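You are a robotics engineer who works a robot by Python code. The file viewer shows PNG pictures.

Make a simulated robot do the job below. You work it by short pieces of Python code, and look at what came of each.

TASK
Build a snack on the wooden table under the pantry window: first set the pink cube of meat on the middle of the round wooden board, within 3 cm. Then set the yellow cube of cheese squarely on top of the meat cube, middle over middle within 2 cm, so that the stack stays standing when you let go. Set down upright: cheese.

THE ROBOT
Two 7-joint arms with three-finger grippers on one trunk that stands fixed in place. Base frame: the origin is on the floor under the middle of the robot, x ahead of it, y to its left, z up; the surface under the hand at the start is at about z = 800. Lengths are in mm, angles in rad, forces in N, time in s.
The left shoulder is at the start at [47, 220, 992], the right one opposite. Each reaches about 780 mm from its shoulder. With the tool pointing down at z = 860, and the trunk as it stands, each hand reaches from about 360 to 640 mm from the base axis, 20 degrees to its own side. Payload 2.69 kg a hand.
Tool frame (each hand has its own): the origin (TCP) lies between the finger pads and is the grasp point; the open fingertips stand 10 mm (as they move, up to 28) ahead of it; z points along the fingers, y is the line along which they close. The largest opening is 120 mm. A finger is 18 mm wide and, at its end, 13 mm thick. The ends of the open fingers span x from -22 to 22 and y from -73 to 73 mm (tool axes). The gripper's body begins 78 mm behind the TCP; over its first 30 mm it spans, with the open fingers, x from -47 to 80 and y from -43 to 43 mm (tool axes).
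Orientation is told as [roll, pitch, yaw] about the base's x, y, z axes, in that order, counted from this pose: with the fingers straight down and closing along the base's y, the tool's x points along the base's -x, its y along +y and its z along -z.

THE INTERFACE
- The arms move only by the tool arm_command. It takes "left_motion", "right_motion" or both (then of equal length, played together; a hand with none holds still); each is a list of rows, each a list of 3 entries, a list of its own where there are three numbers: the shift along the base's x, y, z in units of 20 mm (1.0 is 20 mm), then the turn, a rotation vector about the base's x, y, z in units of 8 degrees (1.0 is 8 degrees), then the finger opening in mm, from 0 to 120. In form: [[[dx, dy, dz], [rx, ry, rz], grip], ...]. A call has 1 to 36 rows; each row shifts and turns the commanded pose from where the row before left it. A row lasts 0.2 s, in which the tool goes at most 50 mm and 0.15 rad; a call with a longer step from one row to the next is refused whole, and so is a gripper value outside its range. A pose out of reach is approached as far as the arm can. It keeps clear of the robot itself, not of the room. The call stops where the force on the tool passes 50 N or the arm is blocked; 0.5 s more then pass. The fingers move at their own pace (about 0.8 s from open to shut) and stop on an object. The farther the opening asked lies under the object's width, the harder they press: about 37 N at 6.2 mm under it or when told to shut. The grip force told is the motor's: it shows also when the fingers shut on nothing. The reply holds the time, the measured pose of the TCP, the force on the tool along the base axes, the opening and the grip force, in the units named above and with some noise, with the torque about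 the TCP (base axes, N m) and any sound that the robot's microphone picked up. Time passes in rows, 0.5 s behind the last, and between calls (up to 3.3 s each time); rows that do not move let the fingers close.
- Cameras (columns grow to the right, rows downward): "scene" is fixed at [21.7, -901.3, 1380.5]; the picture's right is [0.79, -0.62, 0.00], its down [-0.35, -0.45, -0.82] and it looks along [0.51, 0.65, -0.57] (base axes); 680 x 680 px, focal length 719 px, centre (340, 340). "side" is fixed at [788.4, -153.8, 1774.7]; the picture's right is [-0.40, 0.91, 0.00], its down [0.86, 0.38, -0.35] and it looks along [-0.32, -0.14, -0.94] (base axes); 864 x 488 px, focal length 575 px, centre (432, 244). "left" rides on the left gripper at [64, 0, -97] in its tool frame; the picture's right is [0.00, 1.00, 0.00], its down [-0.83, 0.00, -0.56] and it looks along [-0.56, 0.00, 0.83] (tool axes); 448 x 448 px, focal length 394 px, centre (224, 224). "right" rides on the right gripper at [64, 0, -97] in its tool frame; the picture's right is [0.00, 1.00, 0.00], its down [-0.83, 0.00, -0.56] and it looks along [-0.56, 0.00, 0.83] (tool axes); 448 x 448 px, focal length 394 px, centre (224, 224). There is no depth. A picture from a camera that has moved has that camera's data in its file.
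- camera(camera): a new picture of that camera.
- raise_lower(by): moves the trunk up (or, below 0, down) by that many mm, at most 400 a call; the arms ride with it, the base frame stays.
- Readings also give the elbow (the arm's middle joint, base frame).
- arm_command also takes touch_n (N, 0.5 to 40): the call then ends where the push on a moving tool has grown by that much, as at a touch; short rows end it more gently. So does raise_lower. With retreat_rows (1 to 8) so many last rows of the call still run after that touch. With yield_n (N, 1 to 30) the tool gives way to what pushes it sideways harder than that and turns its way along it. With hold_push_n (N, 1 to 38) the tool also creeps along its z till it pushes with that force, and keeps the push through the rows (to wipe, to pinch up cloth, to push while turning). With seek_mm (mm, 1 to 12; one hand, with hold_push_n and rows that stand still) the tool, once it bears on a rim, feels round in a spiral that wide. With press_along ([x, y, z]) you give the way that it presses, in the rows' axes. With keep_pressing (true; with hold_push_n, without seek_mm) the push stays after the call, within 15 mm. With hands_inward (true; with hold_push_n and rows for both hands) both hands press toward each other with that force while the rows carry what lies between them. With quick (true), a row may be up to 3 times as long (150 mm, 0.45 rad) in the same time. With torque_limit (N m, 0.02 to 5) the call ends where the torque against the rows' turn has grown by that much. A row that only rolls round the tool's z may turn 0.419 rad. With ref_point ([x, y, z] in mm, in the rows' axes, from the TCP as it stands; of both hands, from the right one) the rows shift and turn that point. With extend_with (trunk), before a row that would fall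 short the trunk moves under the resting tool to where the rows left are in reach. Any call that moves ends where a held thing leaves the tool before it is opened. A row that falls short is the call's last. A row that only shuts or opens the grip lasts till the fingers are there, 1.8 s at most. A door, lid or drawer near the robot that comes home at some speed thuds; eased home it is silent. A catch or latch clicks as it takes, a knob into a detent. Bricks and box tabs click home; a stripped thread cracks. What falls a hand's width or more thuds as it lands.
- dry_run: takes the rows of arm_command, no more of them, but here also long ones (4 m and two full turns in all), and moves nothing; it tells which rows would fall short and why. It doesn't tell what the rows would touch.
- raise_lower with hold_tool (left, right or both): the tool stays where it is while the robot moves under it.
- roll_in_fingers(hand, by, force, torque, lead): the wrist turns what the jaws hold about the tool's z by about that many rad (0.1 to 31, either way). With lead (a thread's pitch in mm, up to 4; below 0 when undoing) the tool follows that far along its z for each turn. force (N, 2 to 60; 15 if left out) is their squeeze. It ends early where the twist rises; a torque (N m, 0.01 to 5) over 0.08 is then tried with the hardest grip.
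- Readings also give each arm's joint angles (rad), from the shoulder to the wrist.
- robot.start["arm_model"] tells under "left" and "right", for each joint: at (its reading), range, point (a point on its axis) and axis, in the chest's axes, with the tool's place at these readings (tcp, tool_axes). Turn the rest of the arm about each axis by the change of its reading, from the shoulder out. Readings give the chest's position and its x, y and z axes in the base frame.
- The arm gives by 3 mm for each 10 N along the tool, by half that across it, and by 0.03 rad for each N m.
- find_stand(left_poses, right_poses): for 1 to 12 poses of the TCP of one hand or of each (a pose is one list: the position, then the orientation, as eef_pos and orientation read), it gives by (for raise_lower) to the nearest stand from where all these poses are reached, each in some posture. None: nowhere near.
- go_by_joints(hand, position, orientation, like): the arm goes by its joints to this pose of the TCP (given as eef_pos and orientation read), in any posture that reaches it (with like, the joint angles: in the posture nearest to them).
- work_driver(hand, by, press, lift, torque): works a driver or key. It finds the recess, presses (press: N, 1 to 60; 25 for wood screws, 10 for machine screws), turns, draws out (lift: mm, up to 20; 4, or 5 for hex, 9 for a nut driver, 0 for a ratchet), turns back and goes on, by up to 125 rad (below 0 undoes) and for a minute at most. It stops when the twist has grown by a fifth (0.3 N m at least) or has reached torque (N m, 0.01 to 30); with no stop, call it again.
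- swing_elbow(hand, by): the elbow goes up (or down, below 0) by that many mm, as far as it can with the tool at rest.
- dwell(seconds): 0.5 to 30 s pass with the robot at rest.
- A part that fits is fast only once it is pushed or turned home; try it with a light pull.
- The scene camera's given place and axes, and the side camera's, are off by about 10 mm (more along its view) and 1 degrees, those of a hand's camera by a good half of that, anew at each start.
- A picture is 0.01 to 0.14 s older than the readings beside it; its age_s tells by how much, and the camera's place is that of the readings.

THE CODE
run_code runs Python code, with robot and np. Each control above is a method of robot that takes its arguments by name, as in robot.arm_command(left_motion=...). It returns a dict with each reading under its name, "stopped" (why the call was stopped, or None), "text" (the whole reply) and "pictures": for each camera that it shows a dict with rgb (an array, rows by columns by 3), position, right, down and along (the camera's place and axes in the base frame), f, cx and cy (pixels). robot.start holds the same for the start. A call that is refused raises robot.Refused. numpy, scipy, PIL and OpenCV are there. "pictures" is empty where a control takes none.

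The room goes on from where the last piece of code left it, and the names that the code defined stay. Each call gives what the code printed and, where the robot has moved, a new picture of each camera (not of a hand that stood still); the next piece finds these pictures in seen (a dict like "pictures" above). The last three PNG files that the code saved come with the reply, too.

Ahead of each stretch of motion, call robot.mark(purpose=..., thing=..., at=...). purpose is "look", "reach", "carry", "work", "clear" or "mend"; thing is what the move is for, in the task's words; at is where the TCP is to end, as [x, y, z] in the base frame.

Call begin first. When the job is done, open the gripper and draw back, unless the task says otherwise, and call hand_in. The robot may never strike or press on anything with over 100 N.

Request:
begin()

```text
The code runs in /workdir/runs/start0.
clock: 0.0
left_eef_pos: [279.0, -36.8, 1070.7]
left_orientation: [-0.001, -0.001, 0.0]
left_contact_force: [0.6, 0.4, -0.5]
left_wrist_torque: [0.0, -0.02, 0.0]
left_width: 120.0
left_grasp_force: 0.1
left_joint angles: [2.96, 0.094, 1.497, 1.45, -0.616, -1.703, 1.389]
left_elbow: [213.7, 218.5, 1231.1]
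right_eef_pos: [313.4, -435.3, 1105.4]
right_orientation: [-0.001, -0.001, 0.001]
right_contact_force: [0.2, -0.9, -0.3]
right_wrist_torque: [-0.03, -0.01, 0.02]
right_width: 120.0
right_grasp_force: 0.0
right_joint angles: [2.96, -0.162, -1.466, 1.318, 0.646, -1.85, -1.239]
right_elbow: [213.6, -199.2, 1230.3]
trunk travel left (down, up): [-361.0, 77.0]
chest position: [28.8, -0.3, 999.5]
chest axes: [[0.912, -0.0004, -0.4101], [0.0004, 1.0, 0.0], [0.4101, -0.0002, 0.912]]
at 0 s; pictures: scene, right, left, side
```

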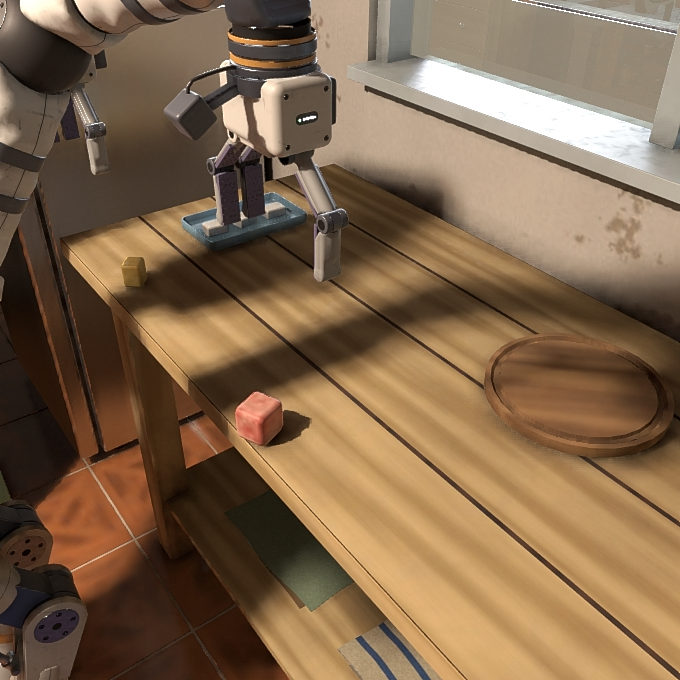

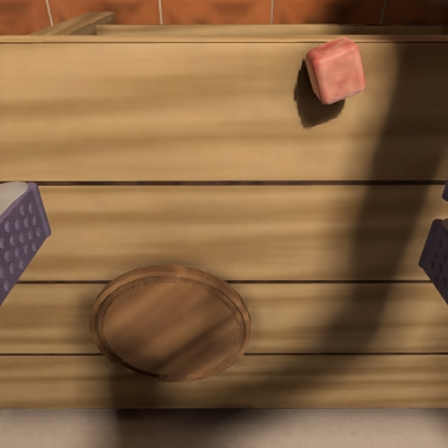

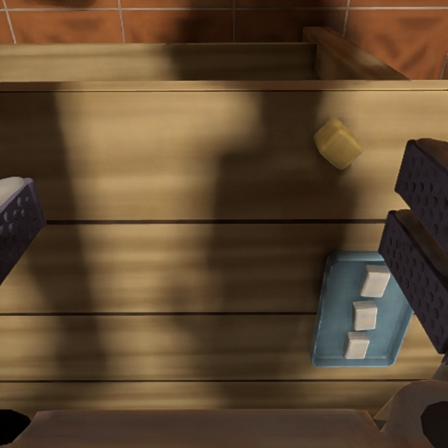

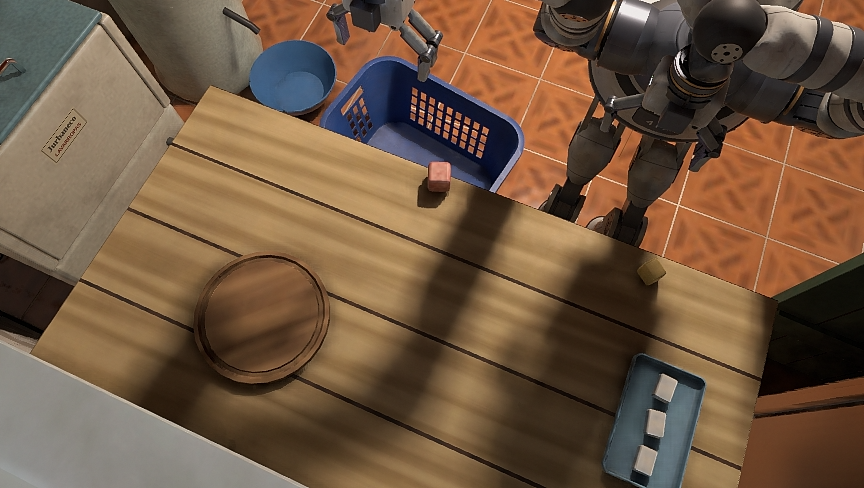

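```python
from PIL import Image
import cv2
S=robot.start
print(S.keys())
P=S['pictures']
for k,v in P.items():
    print(k,{a:(b if a!='rgb' else b.shape) for a,b in v.items()})
print(S['arm_model'])
def crop(p,box,s,name):
    im=Image.fromarray(p['rgb']).crop(box).resize(((box[2]-box[0])*s,(box[3]-box[1])*s),Image.BICUBIC)
    im.save(name); return im
ims=[crop(P['scene'],(225,380,305,460),8,'a.png'),crop(P['side'],(400,140,480,220),8,'a.png'),crop(P['right'],(295,30,375,110),8,'a.png')]
W=Image.new('RGB',(1920,640))
for i,m in enumerate(ims): W.paste(m,(640*i,0))
W.save('meat.png')
ims=[crop(P['scene'],(95,230,175,310),8,'a.png'),crop(P['side'],(610,230,690,310),8,'a.png'),crop(P['left'],(300,105,380,185),8,'a.png')]
W=Image.new('RGB',(1920,640))
for i,m in enumerate(ims): W.paste(m,(640*i,0))
W.save('cheese.png')
import os; os.remove('a.png')
```

```text
dict_keys(['stopped', 'text', 'clock', 'left_eef_pos', 'left_orientation', 'left_contact_force', 'left_wrist_torque', 'left_width', 'left_grasp_force', 'left_joint angles', 'left_elbow', 'right_eef_pos', 'right_orientation', 'right_contact_force', 'right_wrist_torque', 'right_width', 'right_grasp_force', 'right_joint angles', 'right_elbow', 'trunk travel left (down, up)', 'chest position', 'chest axes', 'pictures', 'arm_model'])
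scene {'position': array([  21.7, -901.3, 1380.5]), 'right': array([ 0.7853, -0.6191,  0.    ]), 'down': array([-0.352 , -0.4464, -0.8227]), 'along': array([ 0.5094,  0.646 , -0.5685]), 'f': 719.4, 'cx': 340.0, 'cy': 340.0, 'age_s': 0.092, 'rgb': (680, 680, 3)}
right {'position': array([ 249.4, -434.5, 1202.3]), 'right': array([-4.2e-03,  1.0e+00, -6.0e-04]), 'down': array([0.8305, 0.0038, 0.557 ]), 'along': array([ 0.5569,  0.0019, -0.8305]), 'f': 394.3, 'cx': 224.0, 'cy': 224.0, 'age_s': 0.045, 'rgb': (448, 448, 3)}
left {'position': array([ 214.3,  -36.1, 1167.1]), 'right': array([ 0.0036,  1.    , -0.0011]), 'down': array([ 0.8317, -0.0024,  0.5552]), 'along': array([ 0.5552, -0.0029, -0.8317]), 'f': 394.3, 'cx': 224.0, 'cy': 224.0, 'age_s': 0.042, 'rgb': (448, 448, 3)}
side {'position': array([ 788.4, -153.8, 1774.7]), 'right': array([-0.4039,  0.9148,  0.    ]), 'down': array([ 0.8582,  0.379 , -0.3462]), 'along': array([-0.3167, -0.1398, -0.9382]), 'f': 575.4, 'cx': 432.0, 'cy': 244.0, 'age_s': 0.095, 'rgb': (488, 864, 3)}
{'left': {'at': [2.96008, 0.0939, 1.49784, 1.45124, -0.6161, -1.70344, 1.38893], 'range': [[-1.15192, 2.96706], [-0.40143, 2.56563], [-2.56563, 2.56563], [0.03491, 2.51327], [-2.86234, 2.86234], [-2.00713, 2.00713], [-3.00197, 3.00197]], 'point': [[20.0, 154.2, 0.0], [20.0, 220.2, 0.0], [35.7, 228.4, 85.5], [74.9, 219.4, 287.4], [89.0, 141.5, 331.4], [109.0, -36.6, 367.1], [131.6, -36.7, 316.9]], 'axis': [[0.0, -1.0, 0.0], [-0.9836, 0.0, 0.1806], [-0.1798, -0.0937, -0.9792], [0.9797, 0.0725, -0.1868], [-0.1094, 0.9747, -0.1951], [-0.8967, -0.1814, -0.4039], [-0.4108, 0.0007, 0.9117]], 'slides': [False, False, False, False, False, False, False], 'tcp': [199.6, -36.8, 166.1], 'tool_axes': [[-0.9117, -0.0005, -0.4108], [-0.0002, 1.0, -0.0009], [0.4108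, -0.0007, -0.9117]]}, 'right': {'at': [2.96008, -0.16301, -1.4666, 1.31703, 0.6463, -1.84953, -1.23953], 'range': [[-1.15192, 2.96706], [-0.40143, 2.56563], [-2.56563, 2.56563], [0.03491, 2.51327], [-2.86234, 2.86234], [-2.00713, 2.00713], [-3.00197, 3.00197]], 'point': [[20.0, -154.2, 0.0], [20.0, -220.2, 0.0], [35.6, -206.0, 84.8], [75.6, -200.7, 286.6], [94.4, -267.5, 344.8], [125.8, -433.7, 414.1], [148.3, -433.7, 363.9]], 'axis': [[0.0, -1.0, 0.0], [0.9836, 0.0, -0.1806], [0.1782, 0.1623, 0.9705], [0.9752, 0.1026, -0.1962], [0.1719, -0.9092, 0.3791], [-0.8625, -0.3249, -0.388], [0.4103, -0.0001, -0.912]], 'slides': [False, False, False, False, False, False, False], 'tcp': [216.2, -433.7, 213.1], 'tool_axes': [[-0.912, 0.0003, -0.4103], [0.0003, 1.0, 0.0001], [0.4103, -0.0001, -0.912]]}}
at 0 s; pictures: meat.png, cheese.png
```

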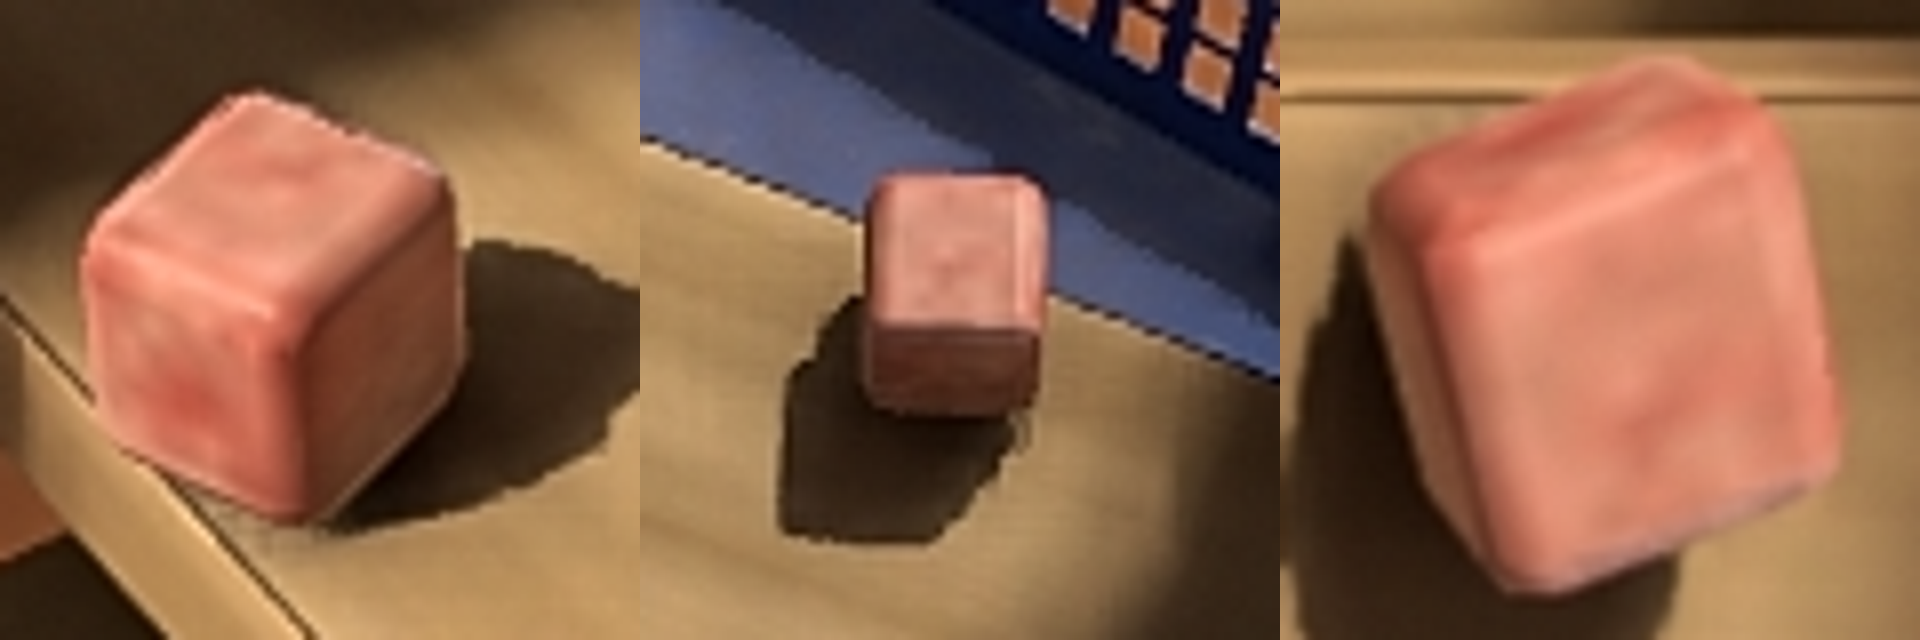

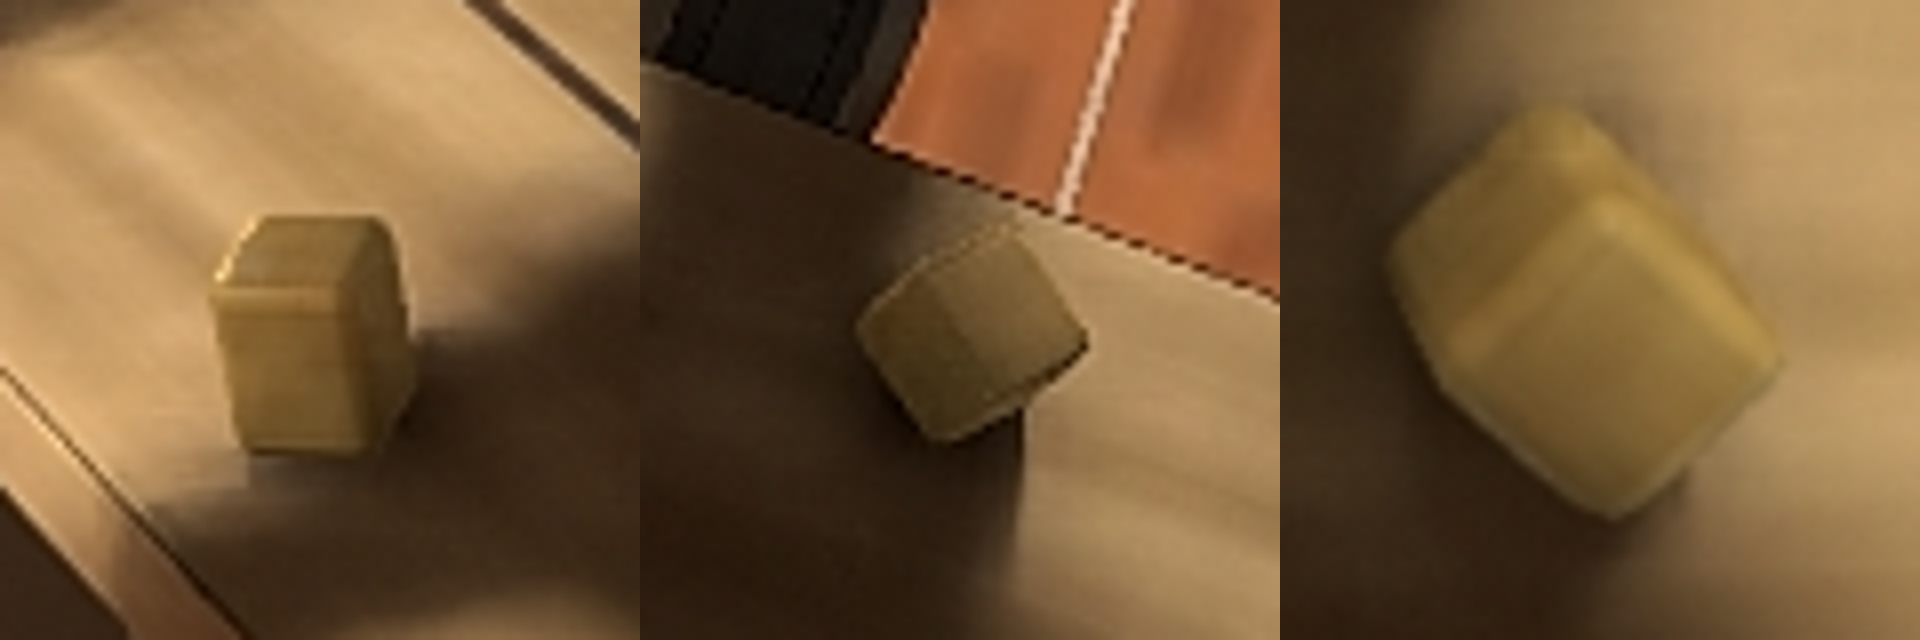

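```python
def ray(p,u,v):
    d=p['along']+p['right']*(u-p['cx'])/p['f']+p['down']*(v-p['cy'])/p['f']
    return np.array(p['position'],float),d/np.linalg.norm(d)
def onz(p,u,v,z):
    o,d=ray(p,u,v); return o+d*(z-o[2])/d[2]
def proj(p,X):
    X=np.atleast_2d(X)-p['position']
    w=X@p['along']
    return np.stack([p['cx']+p['f']*(X@p['right'])/w,p['cy']+p['f']*(X@p['down'])/w],1)
def tri(obs):
    A=np.zeros((3,3));b=np.zeros(3)
    for p,u,v in obs:
        o,d=ray(p,u,v);M=np.eye(3)-np.outer(d,d);A+=M;b+=M@o
    X=np.linalg.solve(A,b)
    return X,[ (proj(p,X)[0]-[u,v]).round(1) for p,u,v in obs]
np.set_printoptions(suppress=True,precision=2)
print('meat top',tri([(P['scene'],225+268/8,380+205/8),(P['side'],400+(958-640)/8,140+250/8),(P['right'],295+(1645-1280)/8,30+362/8)]))
print('cheese top',tri([(P['scene'],95+303/8,230+255/8),(P['side'],610+(973-640)/8,230+328/8),(P['left'],300+(1615-1280)/8,105+362/8)]))
for z in (840,845,850):
  print(z,'meat r',[onz(P['right'],295+(u-1280)/8,30+v/8,z) for u,v in [(1430,250),(1775,125),(1845,470),(1520,605)]])
  print(z,'meat s',[onz(P['side'],400+(u-640)/8,140+v/8,z) for u,v in [(870,172),(1048,172),(1042,328),(866,328)]])
for z in (830,835,840):
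  print(z,'ch l',[onz(P['left'],300+(u-1280)/8,105+v/8,z) for u,v in [(1445,365),(1610,190),(1785,360),(1612,525)]])
  print(z,'ch s',[onz(P['side'],610+(u-640)/8,230+v/8,z) for u,v in [(853,322),(1008,220),(1092,340),(940,440)]])
crop(P['scene'],(470,320,680,470),6,'b1.png');crop(P['side'],(180,240,345,395),6,'b2.png');crop(P['right'],(80,250,265,395),6,'b3.png')
```

```text
meat top (array([ 339.46, -335.71,  843.57]), [array([-5.5,  1.3]), array([ 0.5, -0.1]), array([-5. ,  7.6])])
cheese top (array([367.1 ,  67.34, 843.83]), [array([-6.4,  5. ]), array([-0. , -0.7]), array([-1.5, 15. ])])
840 meat r [array([ 322.22, -356.63,  840.  ]), array([ 309.56, -321.67,  840.  ]), array([ 345.32, -306.93,  840.  ]), array([ 360.68, -341.22,  840.  ])]
840 meat s [array([ 328.22, -363.46,  840.  ]), array([ 311.79, -326.25,  840.  ]), array([ 348.74, -311.9 ,  840.  ]), array([ 364.78, -348.21,  840.  ])]
845 meat r [array([ 321.21, -357.7 ,  845.  ]), array([ 308.73, -323.23,  845.  ]), array([ 344.  , -308.69,  845.  ]), array([ 359.14, -342.51,  845.  ])]
845 meat s [array([ 330.68, -362.33,  845.  ]), array([ 314.34, -325.32,  845.  ]), array([ 351.09, -311.06,  845.  ]), array([ 367.04, -347.17,  845.  ])]
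850 meat r [array([ 320.21, -358.78,  850.  ]), array([ 307.9 , -324.79,  850.  ]), array([ 342.67, -310.45,  850.  ]), array([ 357.61, -343.8 ,  850.  ])]
850 meat s [array([ 333.14, -361.21,  850.  ]), array([ 316.89, -324.4 ,  850.  ]), array([ 353.45, -310.21,  850.  ]), array([ 369.31, -346.13,  850.  ])]
830 ch l [array([358.94,  51.34, 830.  ]), array([338.29,  66.84, 830.  ]), array([358.45,  90.05, 830.  ]), array([379.17,  73.68, 830.  ])]
830 ch s [array([371.32,  47.04, 830.  ]), array([335.38,  71.03, 830.  ]), array([354.49,  95.19, 830.  ]), array([389.26,  71.68, 830.  ])]
835 ch l [array([356.8 ,  50.04, 835.  ]), array([336.45,  65.32, 835.  ]), array([356.32,  88.18, 835.  ]), array([376.72,  72.05, 835.  ])]
835 ch s [array([373.53,  45.97, 835.  ]), array([337.77,  69.84, 835.  ]), array([356.79,  93.87, 835.  ]), array([391.37,  70.49, 835.  ])]
840 ch l [array([354.65,  48.75, 840.  ]), array([334.61,  63.79, 840.  ]), array([354.18,  86.31, 840.  ]), array([374.28,  70.42, 840.  ])]
840 ch s [array([375.73,  44.91, 840.  ]), array([340.17,  68.65, 840.  ]), array([359.08,  92.55, 840.  ]), array([393.48,  69.3 , 840.  ])]
at 0 s; pictures: b1.png, b2.png, b3.png
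```

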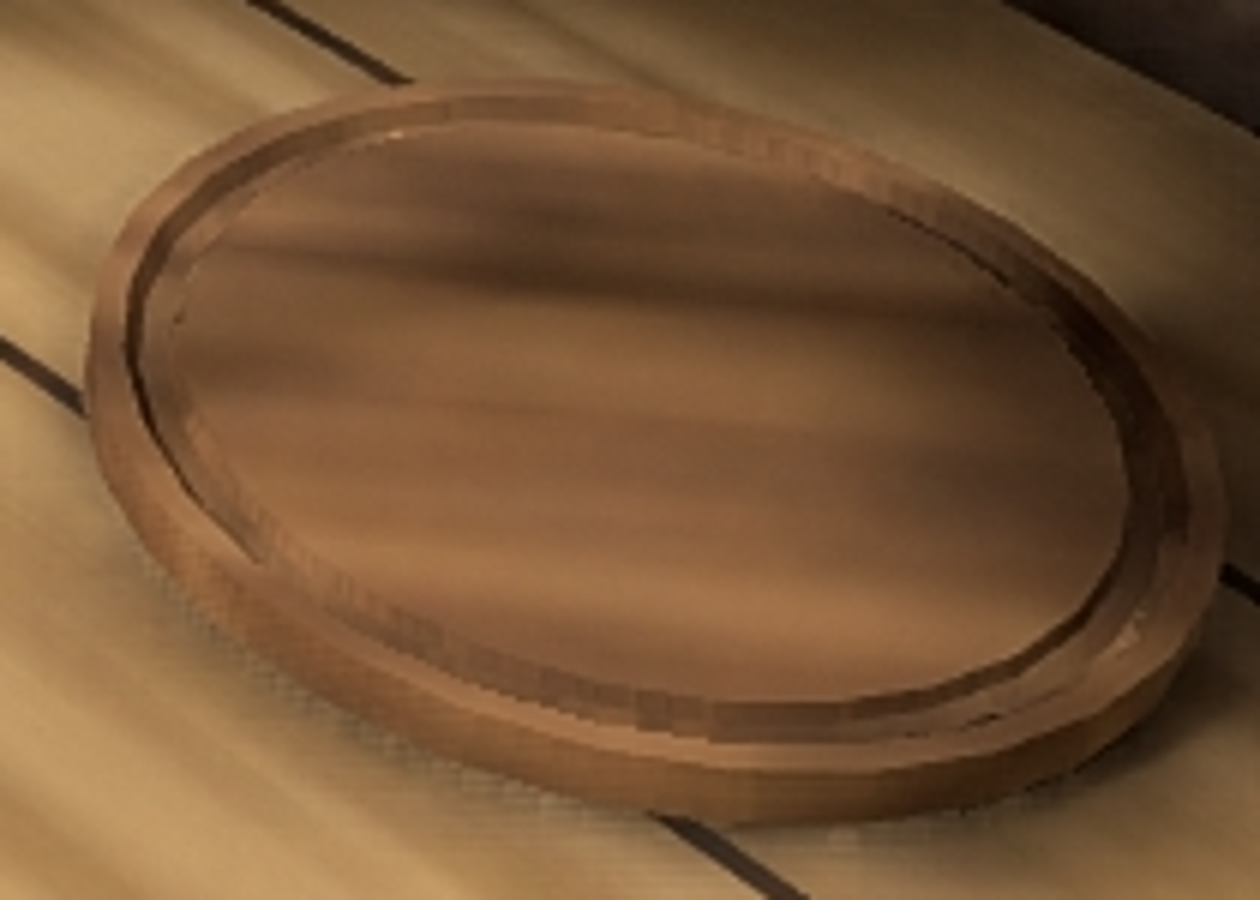

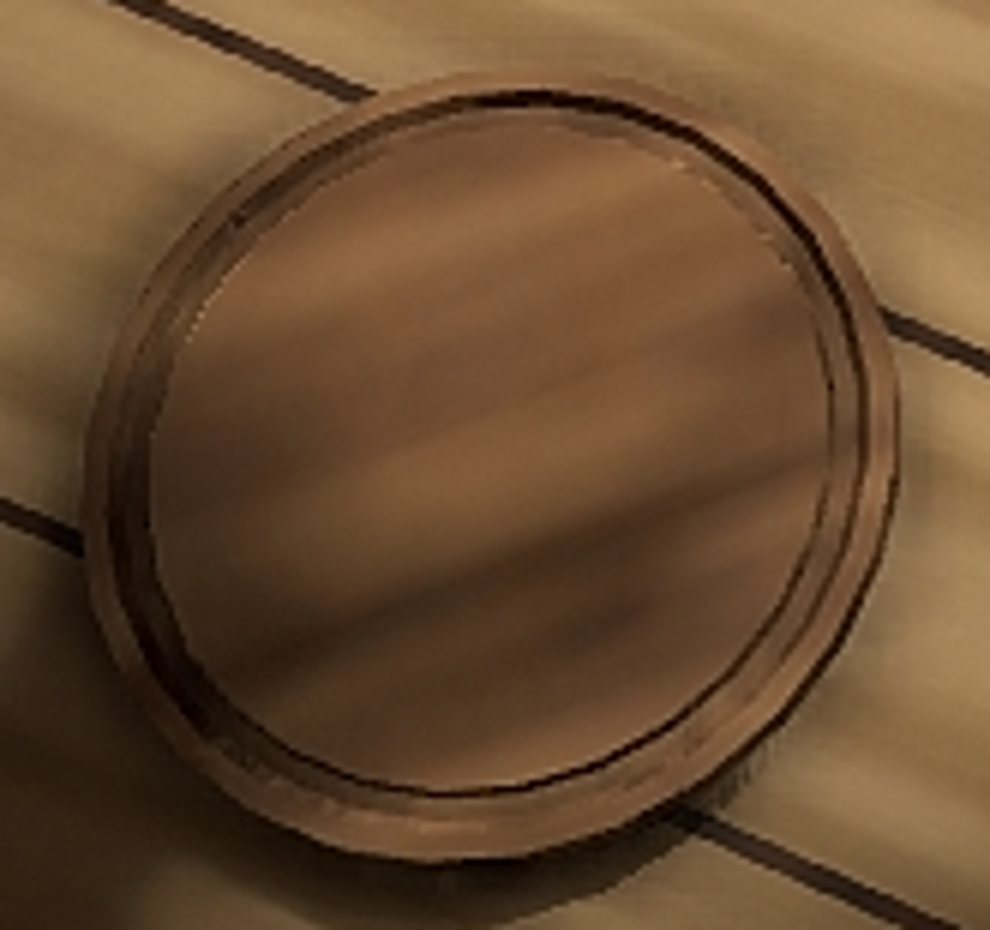

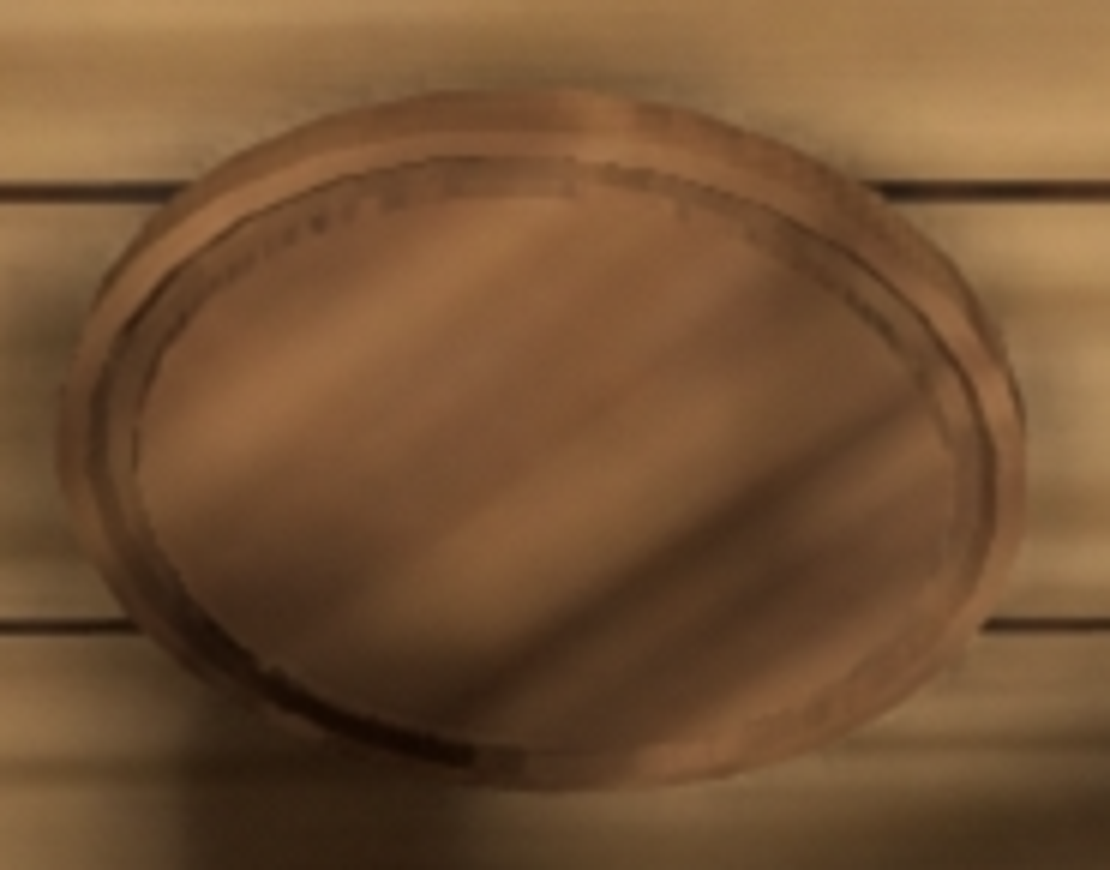

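```python
def circ(pts):
    pts=np.array(pts)[:,:2]
    A=np.c_[2*pts,np.ones(len(pts))];b=(pts**2).sum(1)
    s=np.linalg.lstsq(A,b,rcond=None)[0];r=np.sqrt(s[2]+s[0]**2+s[1]**2)
    return s[:2],round(r,1),np.abs(np.linalg.norm(pts-s[:2],axis=1)-r).max().round(1)
bo={'scene':[(470+u/6,320+v/6) for u,v in [(500,78),(300,112),(130,220),(92,340),(250,590),(500,720),(800,772),(1050,730),(1222,540),(1160,350),(950,190),(700,98)]],
'side':[(180+u/6,240+v/6) for u,v in [(530,65),(300,135),(145,290),(83,500),(150,740),(300,835),(450,860),(680,800),(850,620),(900,430),(830,215),(680,95)]],
'right':[(80+u/6,250+v/6) for u,v in [(520,130),(300,170),(110,310),(57,450),(140,630),(320,750),(550,793),(800,755),(980,625),(1026,470),(950,300),(750,170)]]}
for z in (810,815,820,825):
    print(z,{k:circ([onz(P[k],u,v,z) for u,v in pts]) for k,pts in bo.items()})
# table plank lines
for k,pts in {'right':[(0,183),(440,183),(60,282),(400,282),(60,354),(400,354),(100,42),(440,42),(100,408)],'left':[(60,221),(370,221),(60,314),(300,314),(60,381),(300,381),(60,91),(400,91)],'side':[(172,143),(758,379),(130,209),(600,408),(80,281),(510,486),(211,87),(777,303)],'scene':[(140,216),(660,668),(335,284),(670,515),(62,238),(334,164)]}.items():
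    print(k,[onz(P[k],u,v,800)[:2].round(0) for u,v in pts])
```

```text
810 {'scene': (array([ 708.6 , -520.12]), np.float64(116.8), np.float64(1.6)), 'side': (array([ 698.6 , -511.27]), np.float64(115.8), np.float64(2.8)), 'right': (array([ 707.05, -510.49]), np.float64(118.3), np.float64(2.5))}
815 {'scene': (array([ 702.58, -523.47]), np.float64(115.8), np.float64(1.6)), 'side': (array([ 699.06, -509.42]), np.float64(115.2), np.float64(2.8)), 'right': (array([ 701.22, -509.52]), np.float64(116.8), np.float64(2.5))}
820 {'scene': (array([ 696.56, -526.81]), np.float64(114.7), np.float64(1.6)), 'side': (array([ 699.53, -507.57]), np.float64(114.6), np.float64(2.8)), 'right': (array([ 695.39, -508.55]), np.float64(115.3), np.float64(2.5))}
825 {'scene': (array([ 690.54, -530.15]), np.float64(113.7), np.float64(1.6)), 'side': (array([ 699.99, -505.71]), np.float64(114.0), np.float64(2.8)), 'right': (array([ 689.55, -507.58]), np.float64(113.8), np.float64(2.4))}
right [array([ 464., -691.]), array([ 461., -186.]), array([ 615., -657.]), array([ 613., -193.]), array([ 767., -691.]), array([ 765., -155.]), array([ 314., -551.]), array([ 313., -232.]), array([ 916., -654.])]
left [array([ 455., -220.]), array([456., 125.]), array([ 602., -255.]), array([603.,  62.]), array([ 747., -289.]), array([747.,  77.]), array([ 313., -187.]), array([314., 124.])]
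side [array([ 472., -842.]), array([459., 293.]), array([ 622., -837.]), array([610.,  67.]), array([ 774., -839.]), array([779., -25.]), array([ 331., -841.]), array([317., 294.])]
scene [array([500., 316.]), array([ 451., -799.]), array([ 633., -113.]), array([ 614., -710.]), array([350., 317.]), array([953., 301.])]
at 0 s; pictures: none, as the robot has not moved
```

```python
from scipy.spatial.transform import Rotation as Rot
for pitch in (0,-10,-20,-30,-40,-50):
    for yaw in (-24,):
        try:
            r=robot.find_stand(right_poses=[[699,-510,z,0,np.radians(pitch),np.radians(yaw)] for z in (840,920)])
            print(pitch,yaw,r['text'] if isinstance(r,dict) else r)
        except Exception as e: print(pitch,e)
print({k:v for k,v in r.items()})
# sill front edge
for z in (950,1000,1050,1100):
    print(z,onz(P['scene'],348,67,z),onz(P['scene'],678,186,z),onz(P['side'],0,343,z),onz(P['side'],305,487,z))
```

```text
0 -24 by: None
-10 -24 by: None
-20 -24 by: None
-30 -24 by: None
-40 -24 by: None
-50 -24 by: None
{'stopped': None, 'text': 'by: None', 'by': None, 'pictures': {}}
950 [1116.36  456.75  950.  ] [1068.05 -406.84  950.  ] [ 899.32 -783.14  950.  ] [ 890.98 -291.95  950.  ]
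1000 [ 989.22  299.02 1000.  ] [ 946.52 -464.27 1000.  ] [ 892.6  -744.98 1000.  ] [ 884.76 -283.57 1000.  ]
1050 [ 862.09  141.29 1050.  ] [ 825.  -521.7 1050. ] [ 885.87 -706.83 1050.  ] [ 878.54 -275.2  1050.  ]
1100 [ 734.95  -16.44 1100.  ] [ 703.47 -579.13 1100.  ] [ 879.15 -668.67 1100.  ] [ 872.32 -266.82 1100.  ]
at 0 s; pictures: scene, side
```

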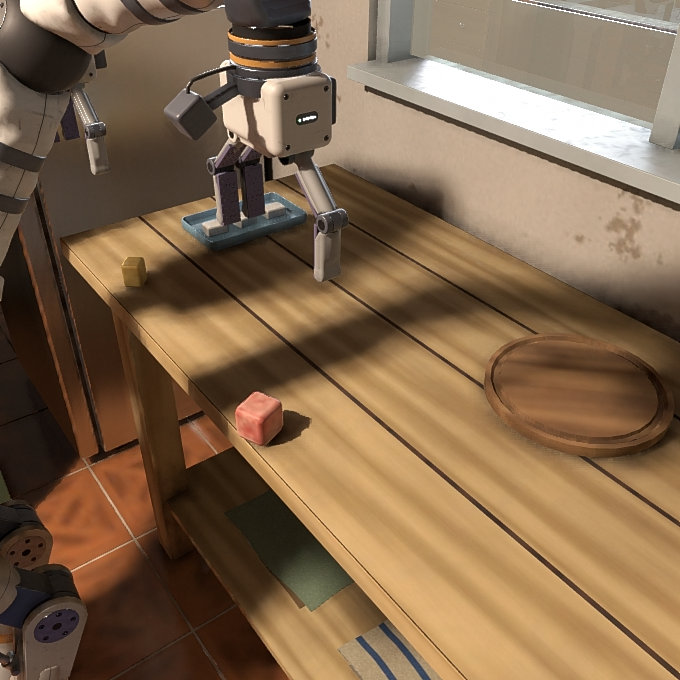

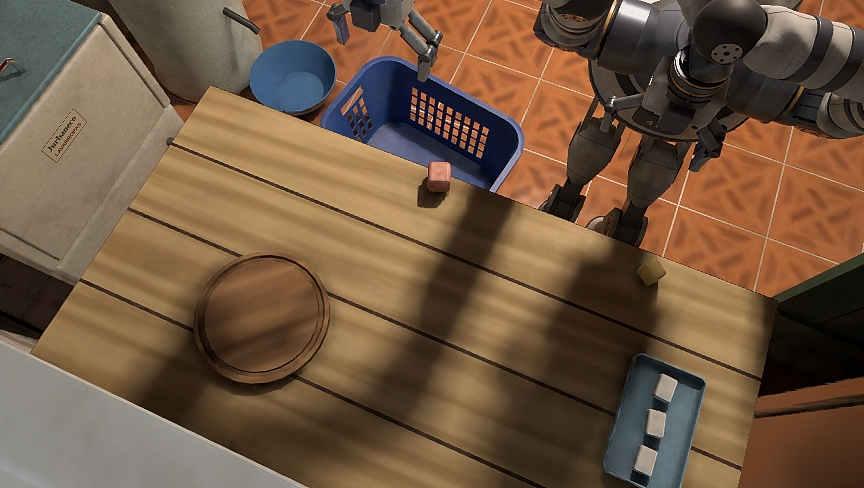

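```python
R0=np.diag([-1.,1,-1])
def Rof(o): return Rot.from_euler('xyz',o)
def row(p0,R0_,p1,R1_,g):
    return [list((np.array(p1)-np.array(p0))/20),list((R1_*R0_.inv()).as_rotvec()/np.radians(8)),g]
pR=np.array(S['right_eef_pos']);RR=Rof(S['right_orientation'])
for pitch in (0,-30,-45,-55,-65,-75):
    o=[0,np.radians(pitch),np.radians(-24)]
    r=robot.dry_run(right_motion=[row(pR,RR,[699,-510,840],Rof(o),60)])
    print(pitch,r['text'])
    print(robot.find_stand(right_poses=[[699,-510,840]+o])['by'])
```

```text
0 right hand would fall short: row 1 (row 1: the arm is stretched; short by 233.0 mm and 0.209 rad; no clear posture reaches the last pose from here; with extend_with the robot looks for a place from which the rows are in reach)
None
-30 right hand would fall short: row 1 (row 1: the arm is stretched; short by 78.0 mm and 0.105 rad; no clear posture reaches the last pose from here; it does with the tool turned by [-0.209, -0.471, 0.0] rad about the base axes; with extend_with the robot looks for a place from which the rows are in reach)
None
-45 every row is in reach
None
-55 every row is in reach
-100.0
-65 every row is in reach
-100.0
-75 right hand would fall short: row 1 (row 1: joint 5 at its end (1 is at the shoulder); short by 12.0 mm and 0.052 rad; another posture of the arm reaches the last pose; with extend_with the robot looks for a place from which the rows are in reach)
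-200.0
at 0 s; pictures: scene, side
```

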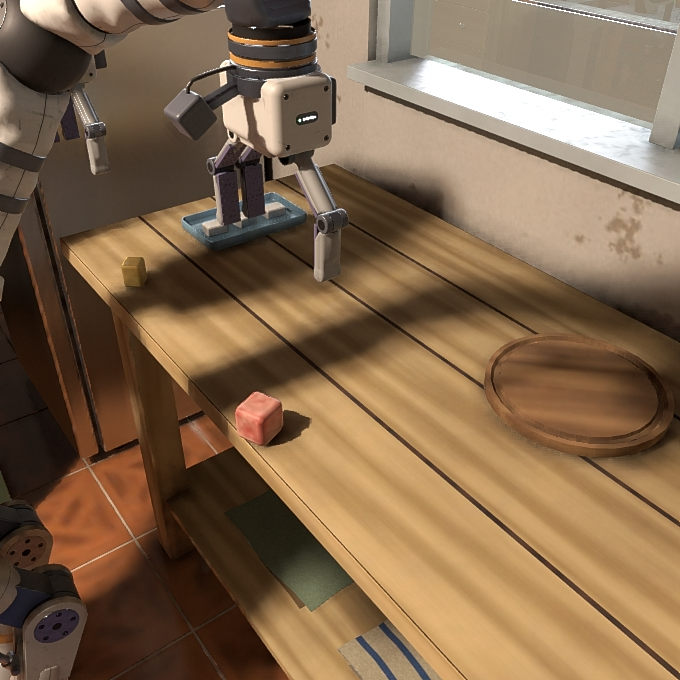

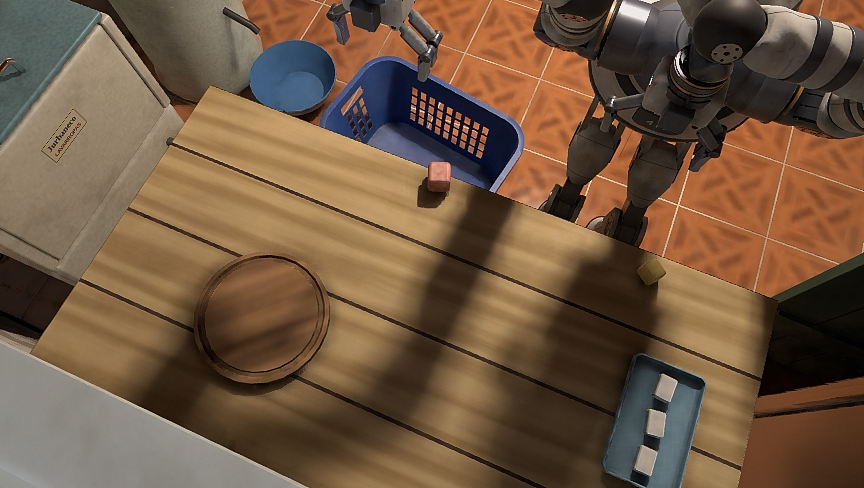

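```python
import time
def ori(psi,lean,flip):
    # fingers point toward heading psi, lean from vertical; flip: camera on top
    R=Rot.from_euler('z',psi,degrees=True)*Rot.from_euler('y',-lean,degrees=True)
    if flip: R=R*Rot.from_euler('z',180,degrees=True)
    return R
def pose(p,R): return list(map(float,p))+list(map(float,R.as_euler('xyz')))
t=time.time()
for z in (850,900):
  for lean in (40,45,50):
    out=[]
    for d in (-60,-45,-30,-20,-10,0):
        p=np.array([699,-510,z])+d*np.array([np.cos(np.radians(-24)),np.sin(np.radians(-24)),0])
        out.append(robot.find_stand(right_poses=[pose(p,ori(-24,lean,True))])['by'])
    print(z,lean,out,round(time.time()-t,1))
```

```text
850 40 [0.0, 0.0, None, None, None, None] 0.9
850 45 [0.0, 0.0, -100.0, -100.0, None, None] 1.8
850 50 [-100.0, -100.0, -100.0, -100.0, -100.0, None] 2.7
900 40 [0.0, 0.0, None, None, None, None] 3.5
900 45 [0.0, 0.0, 0.0, None, None, None] 4.4
900 50 [0.0, 0.0, 0.0, 0.0, None, None] 5.3
at 0 s; pictures: scene, side
```

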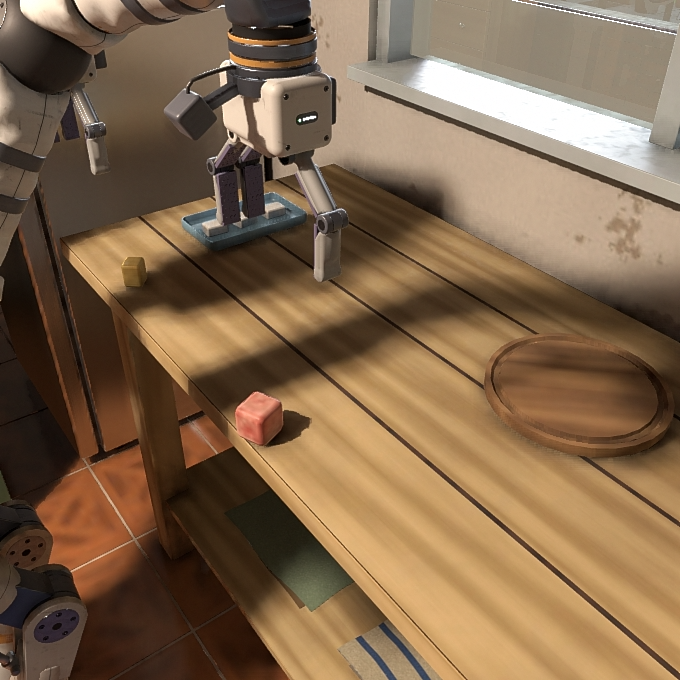

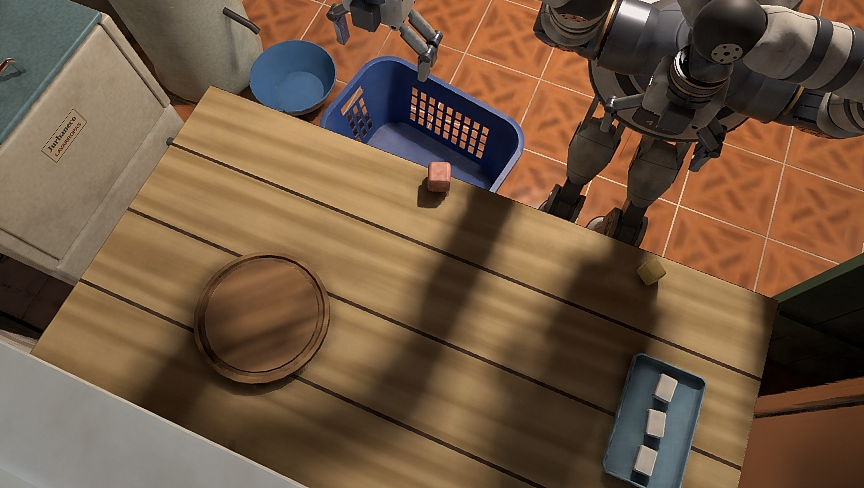

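```python
def rows_long(p0,R0_,wps):
    out=[]
    for p,R,g in wps:
        out.append(row(p0,R0_,p,R,g));p0,R0_=p,R
    return out
def hd(psi): return np.array([np.cos(np.radians(psi)),np.sin(np.radians(psi)),0])
meat=np.array([335,-333,0.]);chs=np.array([360,69,0.]);brd=np.array([699,-510,0.]);Z=np.array([0,0,1.])
pL=np.array(S['left_eef_pos']);RL=Rof(S['left_orientation'])
for flip in (False,True):
  for psi in (22,-68,112):
    lean=50
    Rg=ori(psi,lean,flip);Rp=ori(-24,lean,flip)
    g=meat-12*hd(psi)+838*Z;pl=brd-12*hd(-24)+855*Z
    wps=[(g+80*Z-30*hd(psi),Rg,80),(g,Rg,80),(g+70*Z,Rg,40),(pl+50*Z,Rp,40),(pl,Rp,40)]
    r=robot.dry_run(right_motion=rows_long(pR,RR,wps))
    print(flip,psi,r['text'])
print(r.keys())
```

```text
False 22 right hand would fall short: row 1, 2, 3 (row 1: joint 4 at its end (1 is at the shoulder); short by 7.0 mm and 0.035 rad; another posture of the arm reaches the last pose; with extend_with the robot looks for a place from which the rows are in reach)
False -68 right hand would fall short: row 1, 2, 3, 4 (row 1: the arm would meet the other arm; short by 188.0 mm and 1.152 rad; another posture of the arm reaches the last pose; with extend_with the robot looks for a place from which the rows are in reach)
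False 112 every row is in reach
True 22 right hand would fall short: row 1, 2, 3 (row 1: joint 4 at its end (1 is at the shoulder); short by 3.0 mm and 0.035 rad; another posture of the arm reaches the last pose; with extend_with the robot looks for a place from which the rows are in reach)
True -68 right hand would fall short: row 1, 2, 3, 4, 5 (row 1: the arm would meet the robot's body; short by 189.0 mm and 1.676 rad; another posture of the arm reaches the last pose; with extend_with the robot looks for a place from which the rows are in reach)
True 112 every row is in reach
dict_keys(['stopped', 'text', 'every row is in reach', 'pictures'])
at 0 s; pictures: scene, side
```

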